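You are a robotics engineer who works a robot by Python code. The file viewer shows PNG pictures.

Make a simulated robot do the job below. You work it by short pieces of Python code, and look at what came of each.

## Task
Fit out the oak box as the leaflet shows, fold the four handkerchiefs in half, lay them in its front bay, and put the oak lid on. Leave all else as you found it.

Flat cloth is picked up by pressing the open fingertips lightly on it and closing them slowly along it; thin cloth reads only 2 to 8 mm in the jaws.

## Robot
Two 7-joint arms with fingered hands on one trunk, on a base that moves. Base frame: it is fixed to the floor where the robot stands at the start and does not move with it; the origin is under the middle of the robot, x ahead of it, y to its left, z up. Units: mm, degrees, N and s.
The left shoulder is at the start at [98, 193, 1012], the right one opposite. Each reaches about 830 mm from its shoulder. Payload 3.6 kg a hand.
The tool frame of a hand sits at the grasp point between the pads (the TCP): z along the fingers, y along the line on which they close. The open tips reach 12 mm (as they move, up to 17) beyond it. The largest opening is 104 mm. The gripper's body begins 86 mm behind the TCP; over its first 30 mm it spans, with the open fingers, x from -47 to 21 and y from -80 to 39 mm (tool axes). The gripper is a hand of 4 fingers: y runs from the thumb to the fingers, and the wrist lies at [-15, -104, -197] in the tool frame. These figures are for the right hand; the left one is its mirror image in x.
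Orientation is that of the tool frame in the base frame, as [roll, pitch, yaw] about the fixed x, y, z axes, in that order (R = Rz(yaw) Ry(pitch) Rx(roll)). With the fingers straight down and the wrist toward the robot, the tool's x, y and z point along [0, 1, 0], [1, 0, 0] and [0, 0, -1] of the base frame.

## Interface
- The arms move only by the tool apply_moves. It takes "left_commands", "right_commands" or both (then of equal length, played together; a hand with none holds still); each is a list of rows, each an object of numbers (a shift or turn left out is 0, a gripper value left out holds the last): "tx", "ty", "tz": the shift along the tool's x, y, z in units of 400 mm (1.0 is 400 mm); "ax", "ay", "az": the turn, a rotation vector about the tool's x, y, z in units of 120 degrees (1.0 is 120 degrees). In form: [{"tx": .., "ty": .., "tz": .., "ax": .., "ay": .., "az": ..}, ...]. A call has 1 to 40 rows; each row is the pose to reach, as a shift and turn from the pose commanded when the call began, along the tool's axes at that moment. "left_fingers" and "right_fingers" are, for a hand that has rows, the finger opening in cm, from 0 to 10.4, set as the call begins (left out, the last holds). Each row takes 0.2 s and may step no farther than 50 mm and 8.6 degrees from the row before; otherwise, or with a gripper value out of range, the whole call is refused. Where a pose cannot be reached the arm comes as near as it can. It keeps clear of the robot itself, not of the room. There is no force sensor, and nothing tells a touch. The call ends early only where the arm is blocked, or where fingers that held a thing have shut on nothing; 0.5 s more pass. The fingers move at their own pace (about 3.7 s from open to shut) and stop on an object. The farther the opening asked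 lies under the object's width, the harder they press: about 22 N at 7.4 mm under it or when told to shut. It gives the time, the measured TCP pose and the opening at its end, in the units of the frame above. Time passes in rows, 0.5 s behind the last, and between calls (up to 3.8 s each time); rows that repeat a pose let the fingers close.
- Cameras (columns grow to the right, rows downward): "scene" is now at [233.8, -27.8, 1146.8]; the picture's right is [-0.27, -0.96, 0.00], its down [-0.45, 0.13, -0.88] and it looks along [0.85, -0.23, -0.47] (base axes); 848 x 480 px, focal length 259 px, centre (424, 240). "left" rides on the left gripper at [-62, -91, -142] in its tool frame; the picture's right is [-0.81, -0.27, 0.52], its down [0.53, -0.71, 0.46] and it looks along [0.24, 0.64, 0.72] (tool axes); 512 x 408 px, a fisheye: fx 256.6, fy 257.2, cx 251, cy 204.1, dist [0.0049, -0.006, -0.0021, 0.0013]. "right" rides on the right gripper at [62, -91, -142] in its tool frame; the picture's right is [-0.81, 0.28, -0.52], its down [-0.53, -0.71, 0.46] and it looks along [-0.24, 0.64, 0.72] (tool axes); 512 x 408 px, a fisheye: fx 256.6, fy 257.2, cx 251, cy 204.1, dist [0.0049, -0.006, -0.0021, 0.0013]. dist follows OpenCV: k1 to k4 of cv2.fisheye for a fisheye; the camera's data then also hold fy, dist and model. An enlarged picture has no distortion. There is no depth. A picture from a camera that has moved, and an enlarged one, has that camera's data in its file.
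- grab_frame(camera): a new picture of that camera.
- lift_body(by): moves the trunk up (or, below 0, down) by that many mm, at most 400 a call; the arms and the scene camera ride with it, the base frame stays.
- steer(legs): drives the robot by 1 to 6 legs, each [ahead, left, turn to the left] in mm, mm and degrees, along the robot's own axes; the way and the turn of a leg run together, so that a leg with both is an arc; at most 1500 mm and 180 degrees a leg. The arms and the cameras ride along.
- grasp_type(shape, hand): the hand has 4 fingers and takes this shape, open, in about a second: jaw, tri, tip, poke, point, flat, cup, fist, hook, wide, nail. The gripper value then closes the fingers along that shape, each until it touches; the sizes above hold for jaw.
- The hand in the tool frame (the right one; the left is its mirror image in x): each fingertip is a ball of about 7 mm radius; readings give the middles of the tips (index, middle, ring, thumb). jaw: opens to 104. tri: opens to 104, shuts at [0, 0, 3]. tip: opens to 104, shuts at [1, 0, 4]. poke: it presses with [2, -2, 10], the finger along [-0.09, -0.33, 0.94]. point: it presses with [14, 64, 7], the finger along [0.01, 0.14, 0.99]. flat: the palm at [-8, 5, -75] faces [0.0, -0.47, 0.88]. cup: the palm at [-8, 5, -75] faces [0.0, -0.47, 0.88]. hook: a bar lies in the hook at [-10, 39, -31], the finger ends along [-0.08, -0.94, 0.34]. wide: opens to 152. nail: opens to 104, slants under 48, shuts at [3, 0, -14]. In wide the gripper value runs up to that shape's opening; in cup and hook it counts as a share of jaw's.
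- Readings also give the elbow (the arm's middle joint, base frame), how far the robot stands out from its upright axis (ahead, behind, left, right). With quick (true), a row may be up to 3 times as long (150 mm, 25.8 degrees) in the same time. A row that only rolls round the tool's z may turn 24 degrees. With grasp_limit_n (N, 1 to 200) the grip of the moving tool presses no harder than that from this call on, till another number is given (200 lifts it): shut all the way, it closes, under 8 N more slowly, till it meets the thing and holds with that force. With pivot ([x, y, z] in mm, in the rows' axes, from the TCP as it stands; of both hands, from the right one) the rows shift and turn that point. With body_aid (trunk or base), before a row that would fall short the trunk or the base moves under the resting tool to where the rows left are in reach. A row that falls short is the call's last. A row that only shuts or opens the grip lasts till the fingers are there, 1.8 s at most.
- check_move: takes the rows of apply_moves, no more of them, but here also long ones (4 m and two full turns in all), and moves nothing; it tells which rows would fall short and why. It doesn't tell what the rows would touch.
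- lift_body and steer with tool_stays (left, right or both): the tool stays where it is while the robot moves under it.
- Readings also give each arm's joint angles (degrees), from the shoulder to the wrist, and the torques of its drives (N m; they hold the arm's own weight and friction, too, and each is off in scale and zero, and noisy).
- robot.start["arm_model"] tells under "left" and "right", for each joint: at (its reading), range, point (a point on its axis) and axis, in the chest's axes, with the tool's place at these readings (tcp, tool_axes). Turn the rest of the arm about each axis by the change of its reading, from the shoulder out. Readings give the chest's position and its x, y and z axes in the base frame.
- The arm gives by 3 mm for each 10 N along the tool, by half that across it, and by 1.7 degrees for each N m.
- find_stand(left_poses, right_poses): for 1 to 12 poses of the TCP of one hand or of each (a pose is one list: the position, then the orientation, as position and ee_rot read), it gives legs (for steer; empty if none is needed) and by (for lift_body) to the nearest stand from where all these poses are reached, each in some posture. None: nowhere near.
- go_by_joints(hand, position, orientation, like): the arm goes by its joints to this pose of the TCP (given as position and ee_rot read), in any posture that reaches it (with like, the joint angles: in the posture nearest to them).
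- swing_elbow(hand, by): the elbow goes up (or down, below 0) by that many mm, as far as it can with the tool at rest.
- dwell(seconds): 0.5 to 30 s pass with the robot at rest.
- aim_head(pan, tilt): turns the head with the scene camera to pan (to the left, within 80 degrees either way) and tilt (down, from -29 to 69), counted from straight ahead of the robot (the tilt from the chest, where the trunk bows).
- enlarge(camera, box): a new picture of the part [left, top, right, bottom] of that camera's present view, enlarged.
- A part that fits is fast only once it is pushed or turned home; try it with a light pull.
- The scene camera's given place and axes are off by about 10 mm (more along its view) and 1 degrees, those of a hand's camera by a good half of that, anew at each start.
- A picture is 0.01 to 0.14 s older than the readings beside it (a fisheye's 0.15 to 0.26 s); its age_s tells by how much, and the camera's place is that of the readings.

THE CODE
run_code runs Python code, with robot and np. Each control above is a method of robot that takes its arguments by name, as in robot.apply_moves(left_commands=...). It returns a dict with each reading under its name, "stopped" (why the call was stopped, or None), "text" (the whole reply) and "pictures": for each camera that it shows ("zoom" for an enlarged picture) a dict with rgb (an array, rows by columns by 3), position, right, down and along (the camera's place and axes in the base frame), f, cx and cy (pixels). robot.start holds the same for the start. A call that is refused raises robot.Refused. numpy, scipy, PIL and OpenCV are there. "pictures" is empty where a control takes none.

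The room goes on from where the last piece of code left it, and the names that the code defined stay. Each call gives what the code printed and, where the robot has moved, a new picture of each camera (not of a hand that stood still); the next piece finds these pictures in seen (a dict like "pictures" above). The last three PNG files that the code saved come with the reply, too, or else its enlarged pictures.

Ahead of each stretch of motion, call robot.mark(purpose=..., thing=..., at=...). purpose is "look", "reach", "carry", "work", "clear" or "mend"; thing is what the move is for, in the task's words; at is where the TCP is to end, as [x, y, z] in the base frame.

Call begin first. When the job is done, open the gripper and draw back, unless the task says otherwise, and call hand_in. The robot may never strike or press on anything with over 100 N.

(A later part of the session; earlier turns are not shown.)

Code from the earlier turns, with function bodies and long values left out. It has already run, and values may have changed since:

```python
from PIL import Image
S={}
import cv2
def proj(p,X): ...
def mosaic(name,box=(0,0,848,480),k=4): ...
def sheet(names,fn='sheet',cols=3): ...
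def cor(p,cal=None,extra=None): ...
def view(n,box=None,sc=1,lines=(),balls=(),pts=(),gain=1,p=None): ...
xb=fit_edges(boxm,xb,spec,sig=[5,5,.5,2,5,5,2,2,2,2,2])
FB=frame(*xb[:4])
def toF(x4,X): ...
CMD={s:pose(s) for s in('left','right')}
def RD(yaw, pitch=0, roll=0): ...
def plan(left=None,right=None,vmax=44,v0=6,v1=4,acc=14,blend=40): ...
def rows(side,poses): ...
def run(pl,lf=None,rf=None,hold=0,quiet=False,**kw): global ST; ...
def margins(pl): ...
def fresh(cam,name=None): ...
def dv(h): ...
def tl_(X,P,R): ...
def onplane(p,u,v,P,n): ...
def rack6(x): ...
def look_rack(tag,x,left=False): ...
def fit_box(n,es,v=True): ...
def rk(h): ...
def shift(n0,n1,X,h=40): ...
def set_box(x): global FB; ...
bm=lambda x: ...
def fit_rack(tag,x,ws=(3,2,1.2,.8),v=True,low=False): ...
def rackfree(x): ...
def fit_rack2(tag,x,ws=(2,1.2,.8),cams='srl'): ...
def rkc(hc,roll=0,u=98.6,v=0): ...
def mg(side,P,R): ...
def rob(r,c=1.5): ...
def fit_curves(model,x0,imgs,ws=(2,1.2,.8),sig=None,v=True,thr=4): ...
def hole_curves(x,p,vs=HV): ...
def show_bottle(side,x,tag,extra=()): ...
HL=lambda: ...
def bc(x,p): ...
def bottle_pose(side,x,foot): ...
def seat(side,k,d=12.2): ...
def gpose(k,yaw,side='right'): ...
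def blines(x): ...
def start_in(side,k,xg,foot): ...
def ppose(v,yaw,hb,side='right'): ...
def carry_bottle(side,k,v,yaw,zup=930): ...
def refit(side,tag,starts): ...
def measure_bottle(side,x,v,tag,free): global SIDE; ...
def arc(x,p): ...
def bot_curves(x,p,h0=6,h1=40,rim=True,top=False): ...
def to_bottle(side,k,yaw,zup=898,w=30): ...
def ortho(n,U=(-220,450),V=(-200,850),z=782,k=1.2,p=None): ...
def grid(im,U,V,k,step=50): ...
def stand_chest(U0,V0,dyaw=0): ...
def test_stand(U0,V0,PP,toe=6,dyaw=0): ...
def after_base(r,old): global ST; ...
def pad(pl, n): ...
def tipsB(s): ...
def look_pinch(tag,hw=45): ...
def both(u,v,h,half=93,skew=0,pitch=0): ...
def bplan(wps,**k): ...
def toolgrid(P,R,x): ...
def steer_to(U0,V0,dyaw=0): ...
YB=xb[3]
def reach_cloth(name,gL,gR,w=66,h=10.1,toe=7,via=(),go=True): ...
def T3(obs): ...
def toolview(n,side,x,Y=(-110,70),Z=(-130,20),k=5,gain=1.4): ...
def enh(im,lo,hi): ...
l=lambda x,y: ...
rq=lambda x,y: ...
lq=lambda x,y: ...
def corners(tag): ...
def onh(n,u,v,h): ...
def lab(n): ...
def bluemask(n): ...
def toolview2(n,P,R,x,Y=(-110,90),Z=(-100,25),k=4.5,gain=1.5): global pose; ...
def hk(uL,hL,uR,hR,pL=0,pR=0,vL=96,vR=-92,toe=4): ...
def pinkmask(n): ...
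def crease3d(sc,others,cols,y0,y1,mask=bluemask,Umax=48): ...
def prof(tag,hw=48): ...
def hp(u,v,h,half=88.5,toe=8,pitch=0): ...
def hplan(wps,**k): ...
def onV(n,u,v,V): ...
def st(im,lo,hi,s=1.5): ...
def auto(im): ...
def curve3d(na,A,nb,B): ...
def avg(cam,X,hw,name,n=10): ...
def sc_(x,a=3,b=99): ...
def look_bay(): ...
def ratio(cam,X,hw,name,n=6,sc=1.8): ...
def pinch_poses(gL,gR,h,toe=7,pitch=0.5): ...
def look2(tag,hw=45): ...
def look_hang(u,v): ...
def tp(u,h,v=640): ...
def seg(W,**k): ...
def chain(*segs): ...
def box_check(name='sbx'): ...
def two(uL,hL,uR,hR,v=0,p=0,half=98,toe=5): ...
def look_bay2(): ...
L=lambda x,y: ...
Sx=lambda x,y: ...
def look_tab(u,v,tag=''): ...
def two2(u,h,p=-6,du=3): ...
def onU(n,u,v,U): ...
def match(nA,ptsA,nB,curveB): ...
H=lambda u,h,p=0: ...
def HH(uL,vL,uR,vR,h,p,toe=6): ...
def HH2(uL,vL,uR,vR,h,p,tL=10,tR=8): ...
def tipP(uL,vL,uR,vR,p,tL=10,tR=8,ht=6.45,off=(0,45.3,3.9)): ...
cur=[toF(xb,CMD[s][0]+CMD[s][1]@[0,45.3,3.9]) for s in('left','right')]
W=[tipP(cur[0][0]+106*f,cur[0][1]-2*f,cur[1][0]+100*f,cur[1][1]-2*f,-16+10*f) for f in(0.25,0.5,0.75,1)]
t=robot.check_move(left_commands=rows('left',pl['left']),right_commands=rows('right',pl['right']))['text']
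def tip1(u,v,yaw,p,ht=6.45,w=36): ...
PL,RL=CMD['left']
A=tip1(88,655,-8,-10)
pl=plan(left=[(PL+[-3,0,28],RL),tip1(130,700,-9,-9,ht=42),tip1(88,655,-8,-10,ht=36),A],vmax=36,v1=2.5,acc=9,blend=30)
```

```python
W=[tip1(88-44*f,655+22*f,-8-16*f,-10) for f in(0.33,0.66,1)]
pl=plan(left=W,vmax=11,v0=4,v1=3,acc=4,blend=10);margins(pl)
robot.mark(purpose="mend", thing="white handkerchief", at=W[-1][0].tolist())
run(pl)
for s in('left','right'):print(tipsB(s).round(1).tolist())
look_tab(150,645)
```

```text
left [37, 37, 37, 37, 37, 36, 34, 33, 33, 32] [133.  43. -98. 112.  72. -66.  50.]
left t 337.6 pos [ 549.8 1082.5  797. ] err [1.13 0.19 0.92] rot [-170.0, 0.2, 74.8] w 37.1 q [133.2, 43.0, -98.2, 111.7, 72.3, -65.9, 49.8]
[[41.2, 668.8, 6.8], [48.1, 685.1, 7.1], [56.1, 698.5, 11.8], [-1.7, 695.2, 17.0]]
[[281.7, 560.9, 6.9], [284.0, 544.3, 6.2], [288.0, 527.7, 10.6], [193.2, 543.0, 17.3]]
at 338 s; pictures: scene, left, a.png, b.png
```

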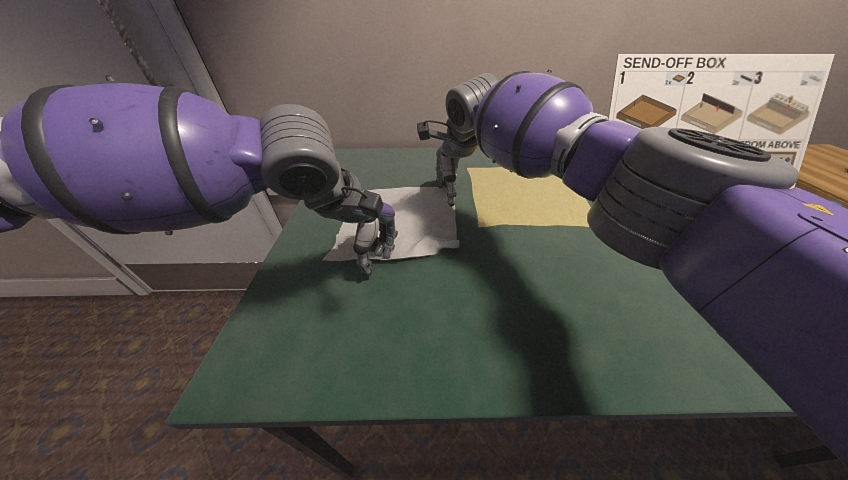

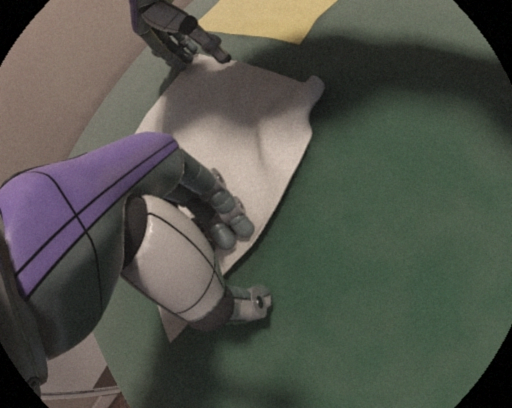

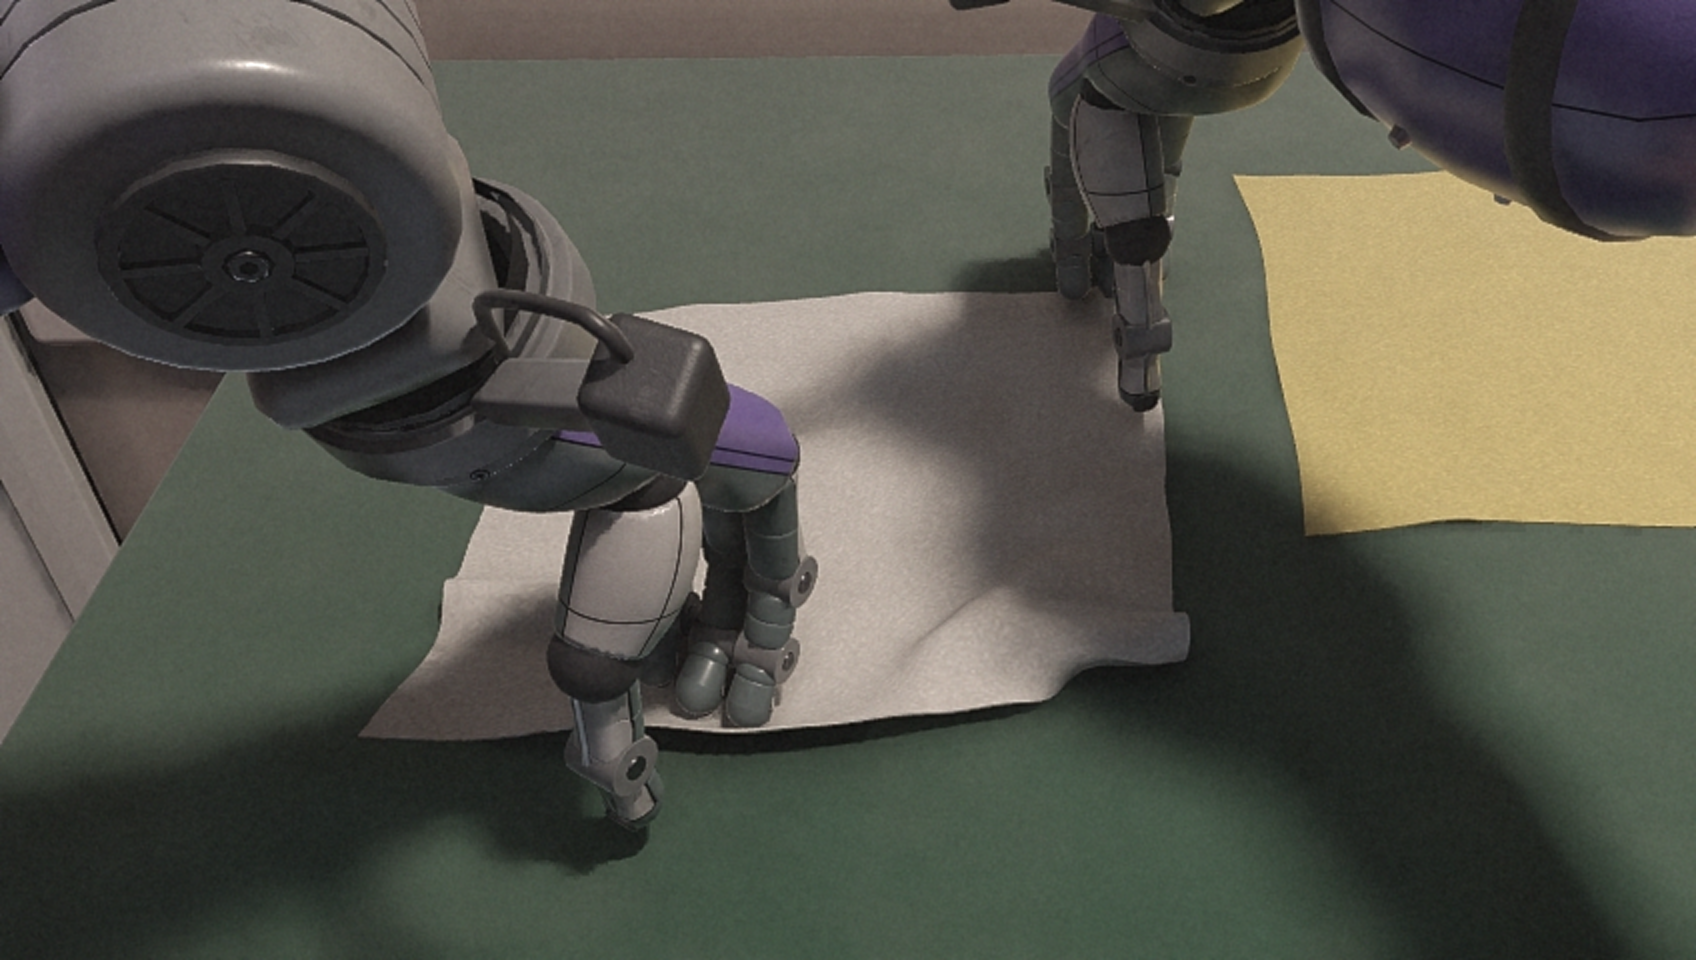

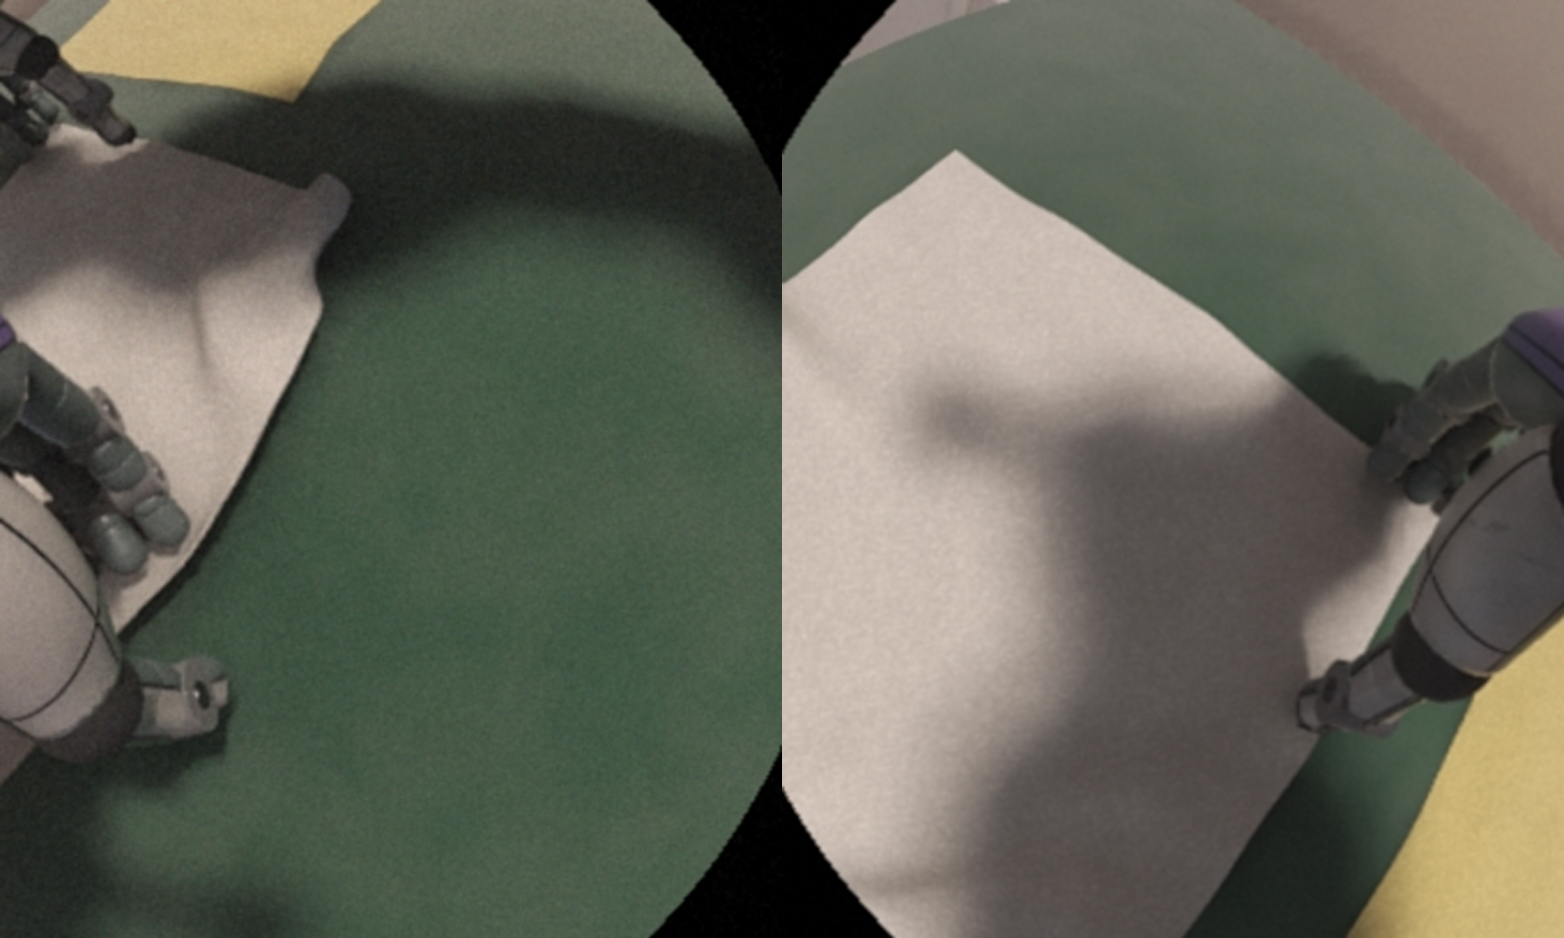

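```python
mosaic('m0',box=(212,160,636,400));Ur,Vr=(-10,320),(480,830)
o1=grid(ortho('m0',U=Ur,V=Vr,z=783,k=2.6),Ur,Vr,2.6)
o3=grid(ortho('rc',U=Ur,V=Vr,z=783,k=2.6),Ur,Vr,2.6)
sheet([o1,o3],cols=2,fn='c')
```

```text
at 338 s; pictures: c.png
```

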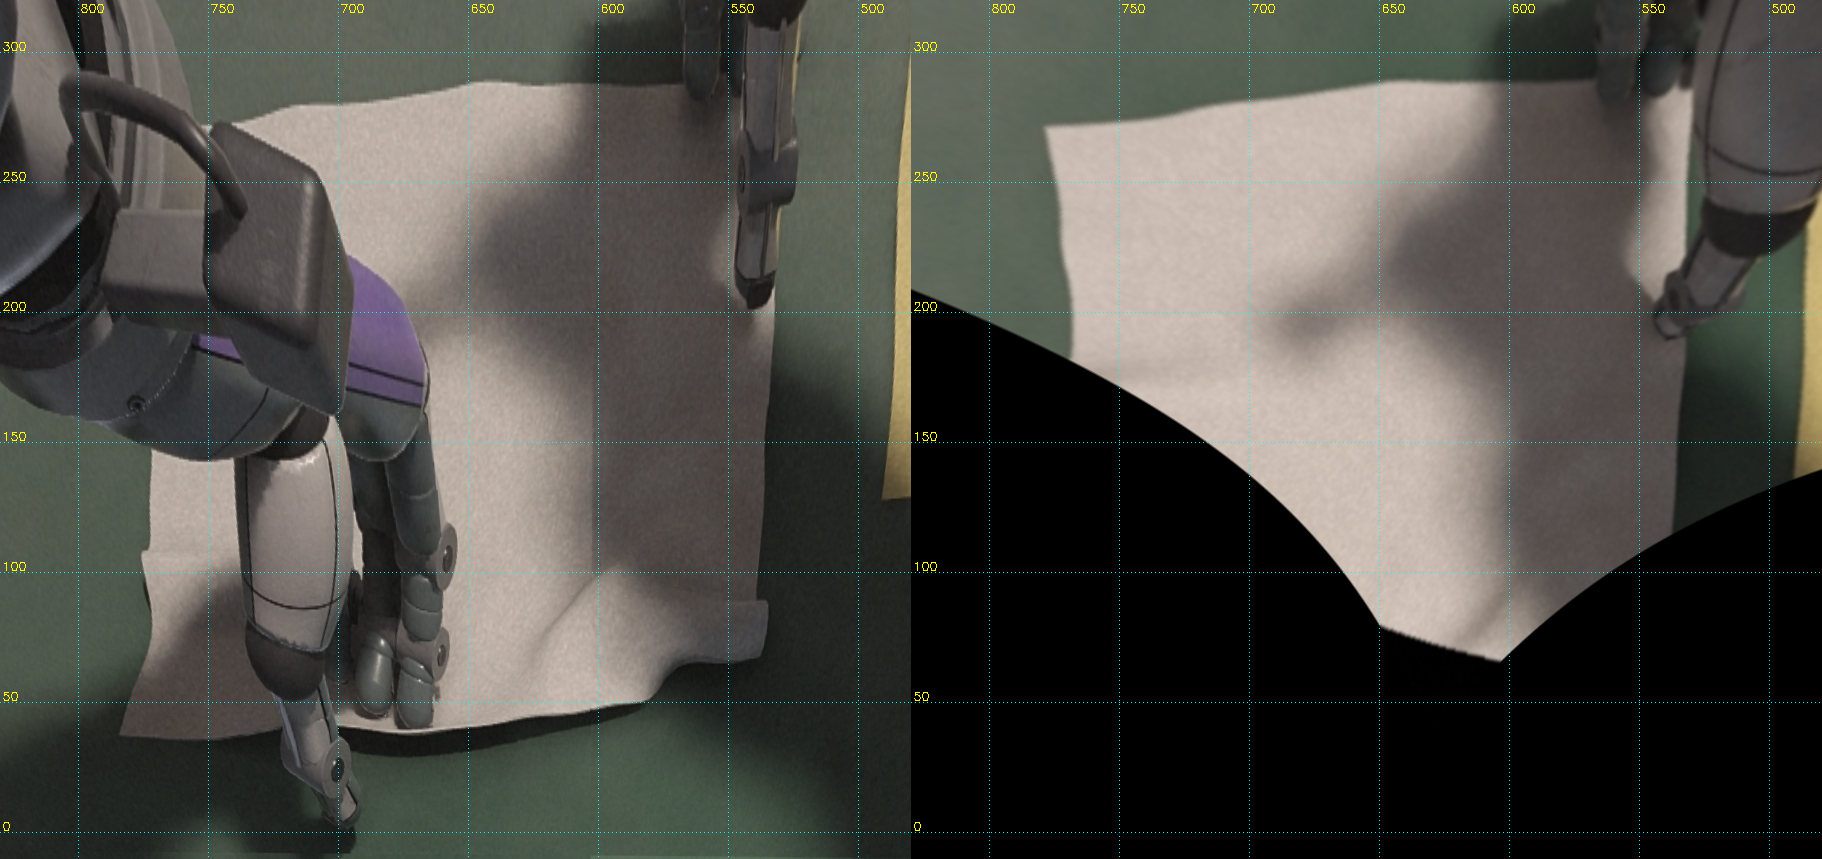

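```python
gL,gR=(156,743),(169,562)
dy=-np.degrees(np.arctan2(gL[0]-gR[0],gL[1]-gR[1]));print(dy)
def pp(h):return (FB(*gL,h),RD(YB+dy-6,0.5)),(FB(*gR,h),RD(YB+dy+5,0.15))
PL,RL=CMD['left'];PR,RR=CMD['right']
A=pp(42);B=pp(9.7)
pl=plan(left=[(PL+[0,2,28],RL),A[0],B[0]],right=[(PR+[0,0,28],RR),A[1],B[1]],vmax=32,v1=2.5,acc=9,blend=26);margins(pl)
print(len(pl['left']))
robot.mark(purpose="reach", thing="white handkerchief", at=B[1][0].tolist())
run(pl,lf=33,rf=36)
for s in('left','right'):print(tipsB(s).round(1).tolist())
look_tab(160,650)
mosaic('m0',box=(212,160,636,400))
o1=grid(ortho('m0',U=Ur,V=Vr,z=783,k=2.6),Ur,Vr,2.6);o3=grid(ortho('rc',U=Ur,V=Vr,z=783,k=2.6),Ur,Vr,2.6)
sheet([o1,o3],cols=2,fn='c')
```

```text
4.108112177135867
left [32, 33, 34, 35, 36, 36, 37, 38, 39, 40] [130.  39. -99.  90.  60. -60.  59.]
right [18, 18, 22, 30, 36, 42, 42, 41, 41, 40] [ 122.   23.  -86.   79. -124.   66. -127.]
10
left t 340.1 pos [ 674.2 1160.8  792.2] err [0.88 0.1  1.1 ] rot [179.4, 0.0, 97.0] w 34.0 q [130.3, 38.7, -99.2, 89.5, 60.5, -60.2, 59.5]
right t 340.1 pos [714.  983.5 791.8] err [ 0.18 -0.31  0.7 ] rot [-179.9, 0.2, 107.7] w 37.7 q [122.6, 23.1, -87.3, 78.9, -123.1, 65.8, -127.2]
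[[180.1, 736.6, 7.0], [181.3, 752.5, 6.7], [181.6, 770.0, 11.7], [131.5, 743.6, 7.5]]
[[193.4, 571.3, 6.6], [196.2, 554.3, 6.8], [198.6, 538.8, 10.6], [142.9, 557.5, 6.9]]
at 340 s; pictures: scene, right, left, a.png, b.png, c.png
```

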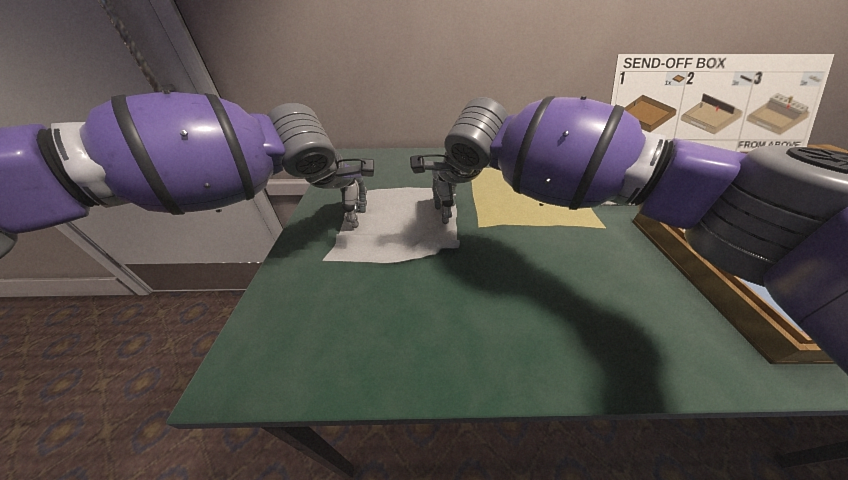

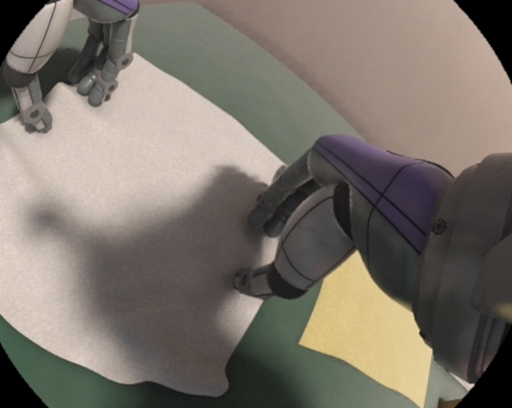

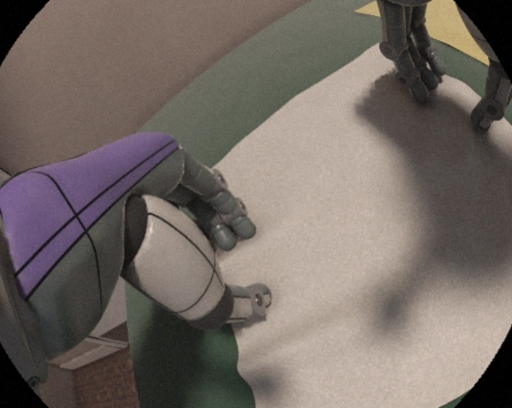

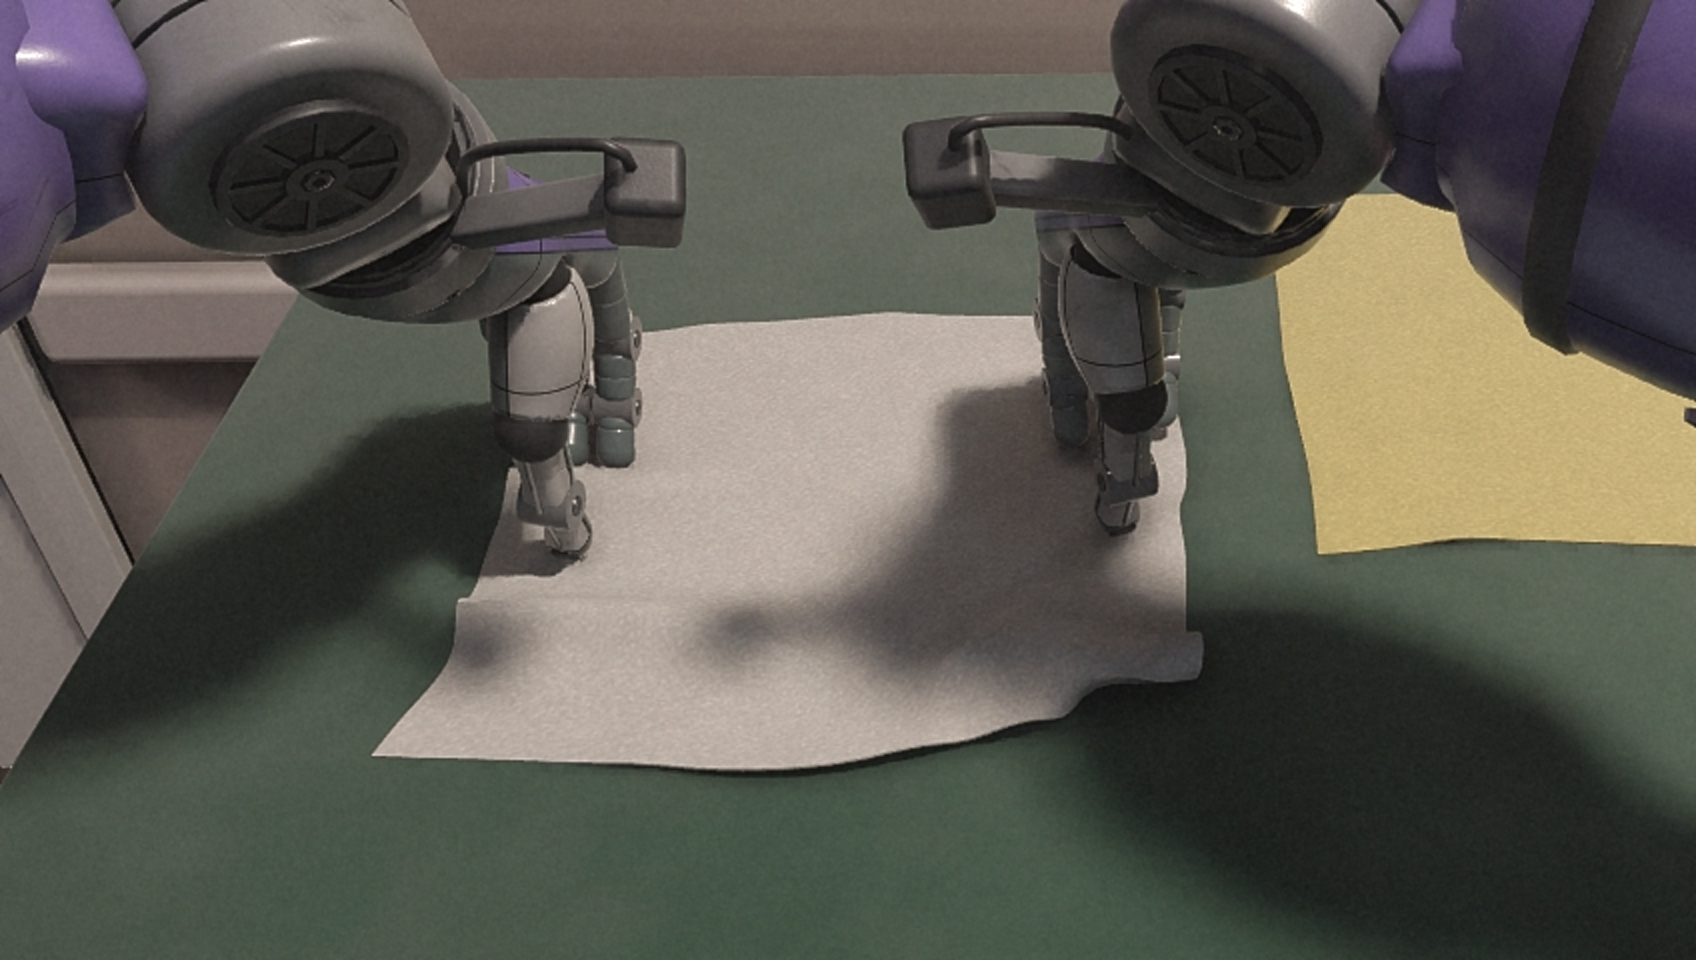

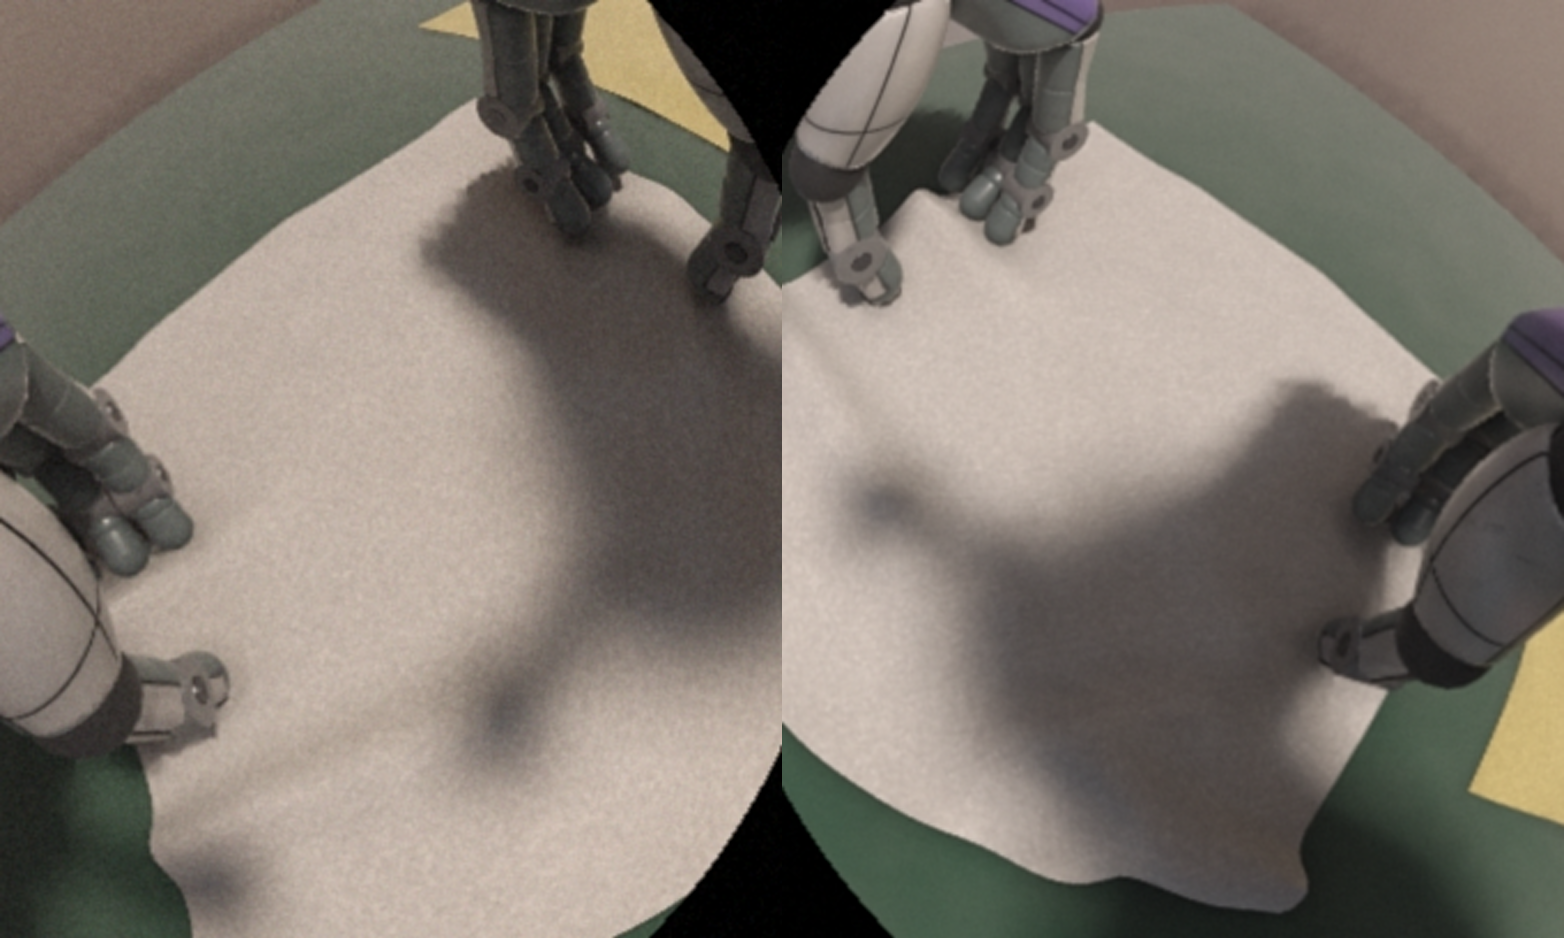

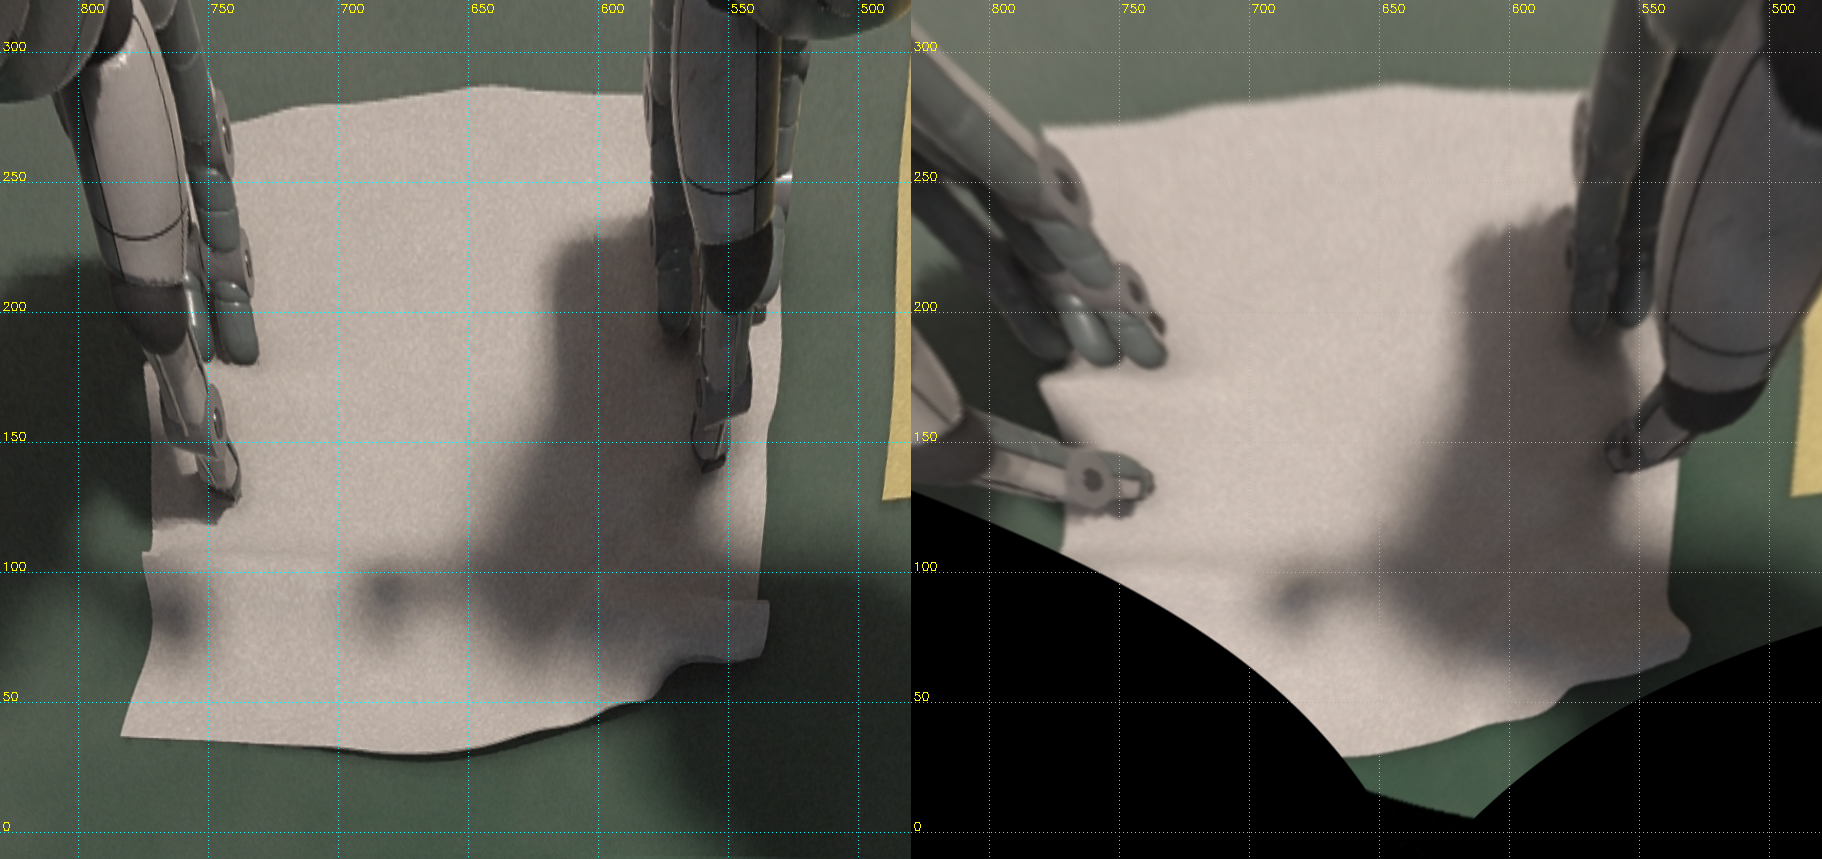

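```python
from scipy.ndimage import map_coordinates,gaussian_filter1d
def trace_edge(A,B,cam='scene',hw=9,nz=4,n=6,chan=0):
    # A,B corners (U,V); returns s, offset along normal
    A=np.array(A,float);B=np.array(B,float);L=np.linalg.norm(B-A);t=(B-A)/L;nn=np.array([t[1],-t[0]])
    ss=np.arange(1.5,L-1.4,1.0);out=np.full(len(ss),np.nan)
    for j in range(nz):
        c=A+t*L*(j+.5)/nz;avg(cam,FB(*c,1.5),46,'te',n=n);p=cor('te');im=S['te']['f32'][...,chan]
        idx=np.where((ss>=L*j/nz)&(ss<L*(j+1)/nz))[0];d=np.arange(-hw,hw,0.1)
        for i in idx:
            X=A+t*ss[i]+d[:,None]*nn;q=proj(p,FB(np.c_[X,np.full(len(d),1.5)]))-.5
            g=gaussian_filter1d(map_coordinates(im,[q[:,1],q[:,0]],order=1),4,order=1);k=np.abs(g[8:-8]).argmax()+8
            w=np.abs(g[k-7:k+8])**2;out[i]=(d[k-7:k+8]*w).sum()/w.sum()
    return ss,out,L
fresh('scene','s0');Image.fromarray(view('s0',box=(300,140,640,280),sc=5)).save('a.png')
s1,o1_,L1=trace_edge((128.5,490),(122.5,231),hw=16)
import matplotlib;matplotlib.use('Agg');import matplotlib.pyplot as plt
fig,ax=plt.subplots(3,1,figsize=(16,10));ax[0].plot(s1,o1_,'.-');ax[1].plot(s1,gaussian_filter1d(o1_,1.5,order=1));ax[2].plot(s1,gaussian_filter1d(o1_,2.5,order=2))
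for a in ax:a.grid()
plt.savefig('b.png')
```

```text
Traceback (most recent call last):
  File "code189", line 17, in <module>
    import matplotlib;matplotlib.use('Agg');import matplotlib.pyplot as plt
    ^^^^^^^^^^^^^^^^^
ModuleNotFoundError: No module named 'matplotlib'
at 340 s; pictures: a.png
```

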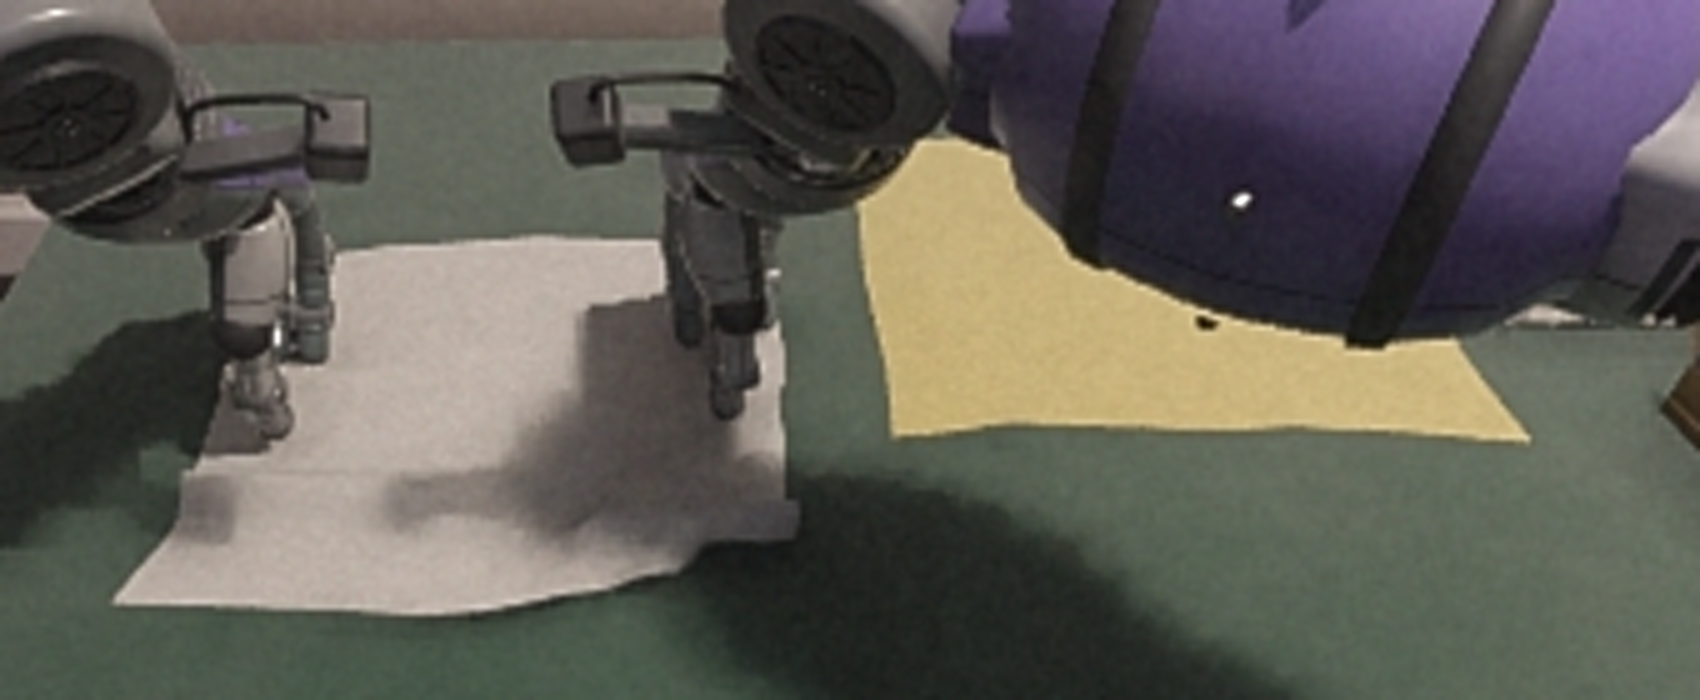

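```python
def plot(curves,fn,W=1600,Hh=300):
    im=np.full((Hh*len(curves),W,3),255,np.uint8)
    for k,(x,y) in enumerate(curves):
        lo,hi=np.nanmin(y),np.nanmax(y);X=x/270*W;Y=k*Hh+Hh-10-(y-lo)/(hi-lo+1e-9)*(Hh-20)
        for g in range(0,270,10):cv2.line(im,(int(g/270*W),k*Hh),(int(g/270*W),k*Hh+Hh),(225,225,225) if g%50 else (150,150,150),1)
        cv2.polylines(im,[np.c_[X,Y].round().astype(np.int32)],False,(200,0,0),1,cv2.LINE_AA);cv2.putText(im,'%.2f..%.2f'%(lo,hi),(5,k*Hh+15),0,.5,(0,0,0),1)
    Image.fromarray(im).save(fn)
plot([(s1,o1_),(s1,gaussian_filter1d(o1_,1.5,order=1)),(s1,gaussian_filter1d(o1_,2.5,order=2))],'b.png')
def basis(s,L,N,kind):
    x=s/L*N;i=np.clip(np.floor(x).astype(int),0,N-1);t=x-i;B=np.zeros((len(s),N+3));r=np.arange(len(s))
    if kind=='cr':w=[(-t**3+2*t**2-t)/2,(3*t**3-5*t**2+2)/2,(-3*t**3+4*t**2+t)/2,(t**3-t**2)/2]
    elif kind=='bs':w=[(1-t)**3/6,(3*t**3-6*t**2+4)/6,(-3*t**3+3*t**2+3*t+1)/6,t**3/6]
    else:w=[0*t,1-t,t,0*t]
    for k in range(4):B[r,i+k]=w[k]
    return B
def resid(s,o,L):
    for kind in('cr','bs','lin'):
        print(kind,{N:round(float(np.std(o-(B:=basis(s,L,N,kind))@np.linalg.lstsq(B,o,rcond=None)[0])),3) for N in range(6,18)})
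resid(s1,o1_,L1)
```

```text
cr {6: 0.274, 7: 0.364, 8: 0.293, 9: 0.22, 10: 0.144, 11: 0.12, 12: 0.176, 13: 0.149, 14: 0.123, 15: 0.103, 16: 0.088, 17: 0.102}
bs {6: 0.204, 7: 0.243, 8: 0.234, 9: 0.208, 10: 0.139, 11: 0.114, 12: 0.146, 13: 0.128, 14: 0.114, 15: 0.096, 16: 0.084, 17: 0.094}
lin {6: 0.352, 7: 0.442, 8: 0.338, 9: 0.242, 10: 0.162, 11: 0.132, 12: 0.197, 13: 0.169, 14: 0.132, 15: 0.118, 16: 0.099, 17: 0.114}
at 340 s; pictures: b.png
```

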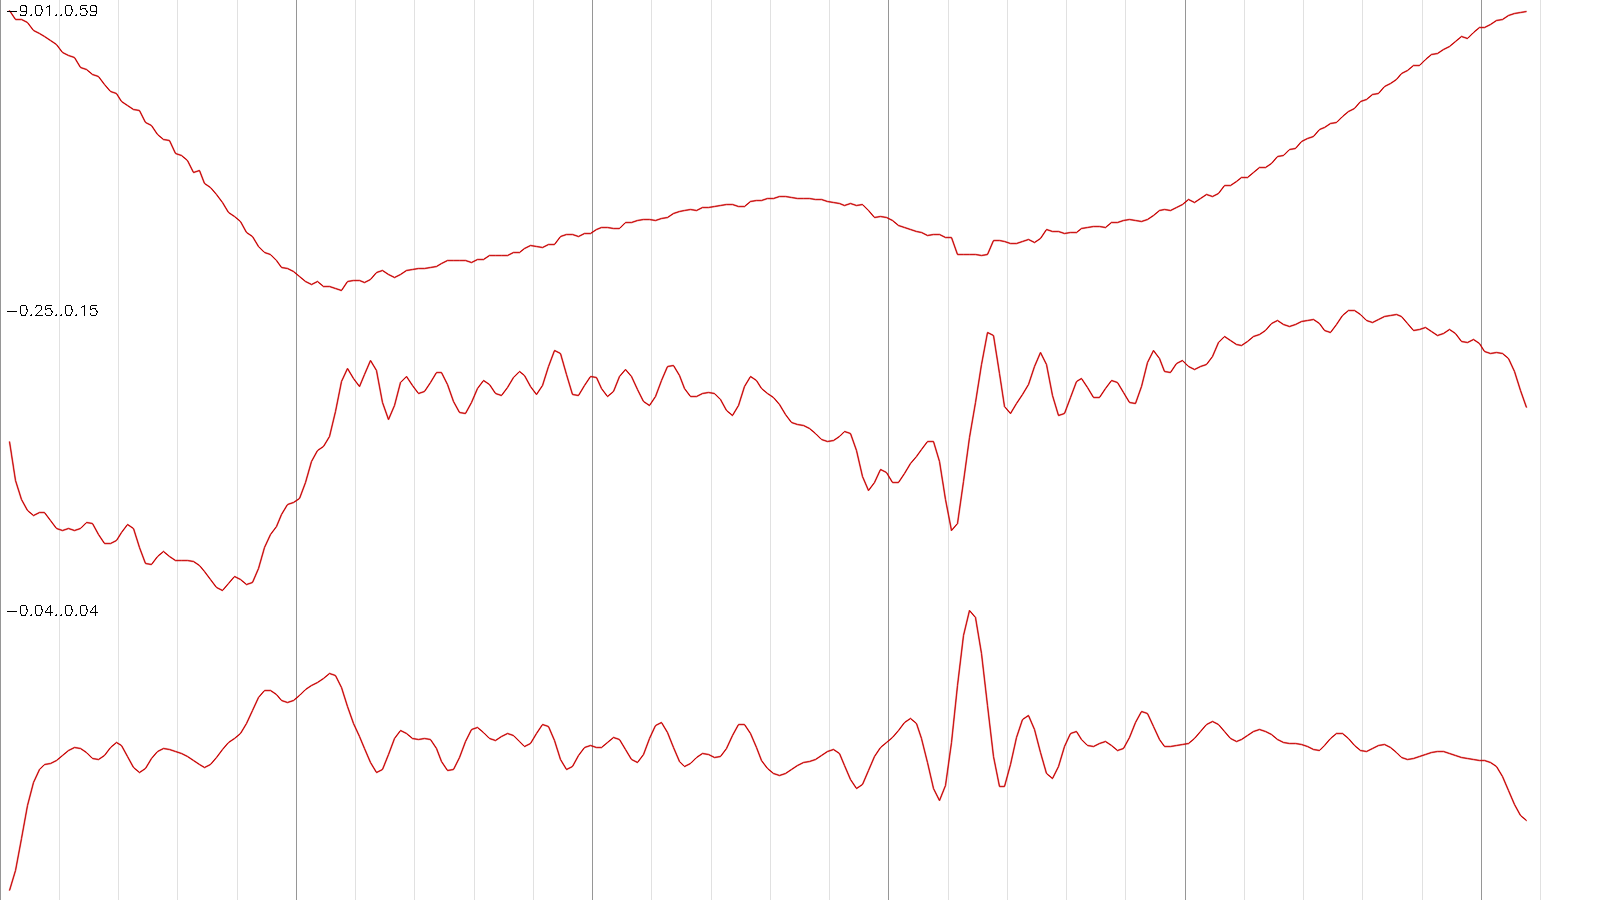

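```python
Pc,Rc=CMD['left']
d=FB(10,0,0)-FB(0,0,0)
robot.mark(purpose="reach", thing="white handkerchief", at=(Pc+d).tolist())
run({'left':[(Pc+[0,0,7],Rc),(Pc+d*0.8+[0,0,9],Rc),(Pc+d+[0,0,4],Rc),(Pc+d,Rc)]})
print(tipsB('left').round(1).tolist())
prof('w3')
mosaic('m0',box=(212,160,636,400));fresh('right','rc')
o1=grid(ortho('m0',U=Ur,V=Vr,z=783,k=2.6),Ur,Vr,2.6);o3=grid(ortho('rc',U=Ur,V=Vr,z=783,k=2.6),Ur,Vr,2.6)
sheet([o1,o3],cols=2,fn='c')
```

```text
left t 341.4 pos [ 683.5 1162.4  792.3] err [0.3  0.17 1.2 ] rot [179.6, -0.1, 97.0] w 34.3 q [129.8, 37.4, -98.5, 86.4, 61.4, -59.8, 57.4]
[[189.6, 736.7, 6.7], [190.8, 752.7, 6.7], [191.1, 770.2, 11.7], [141.0, 743.7, 7.7]]
at 341 s; pictures: scene, left, a.png, c.png
```

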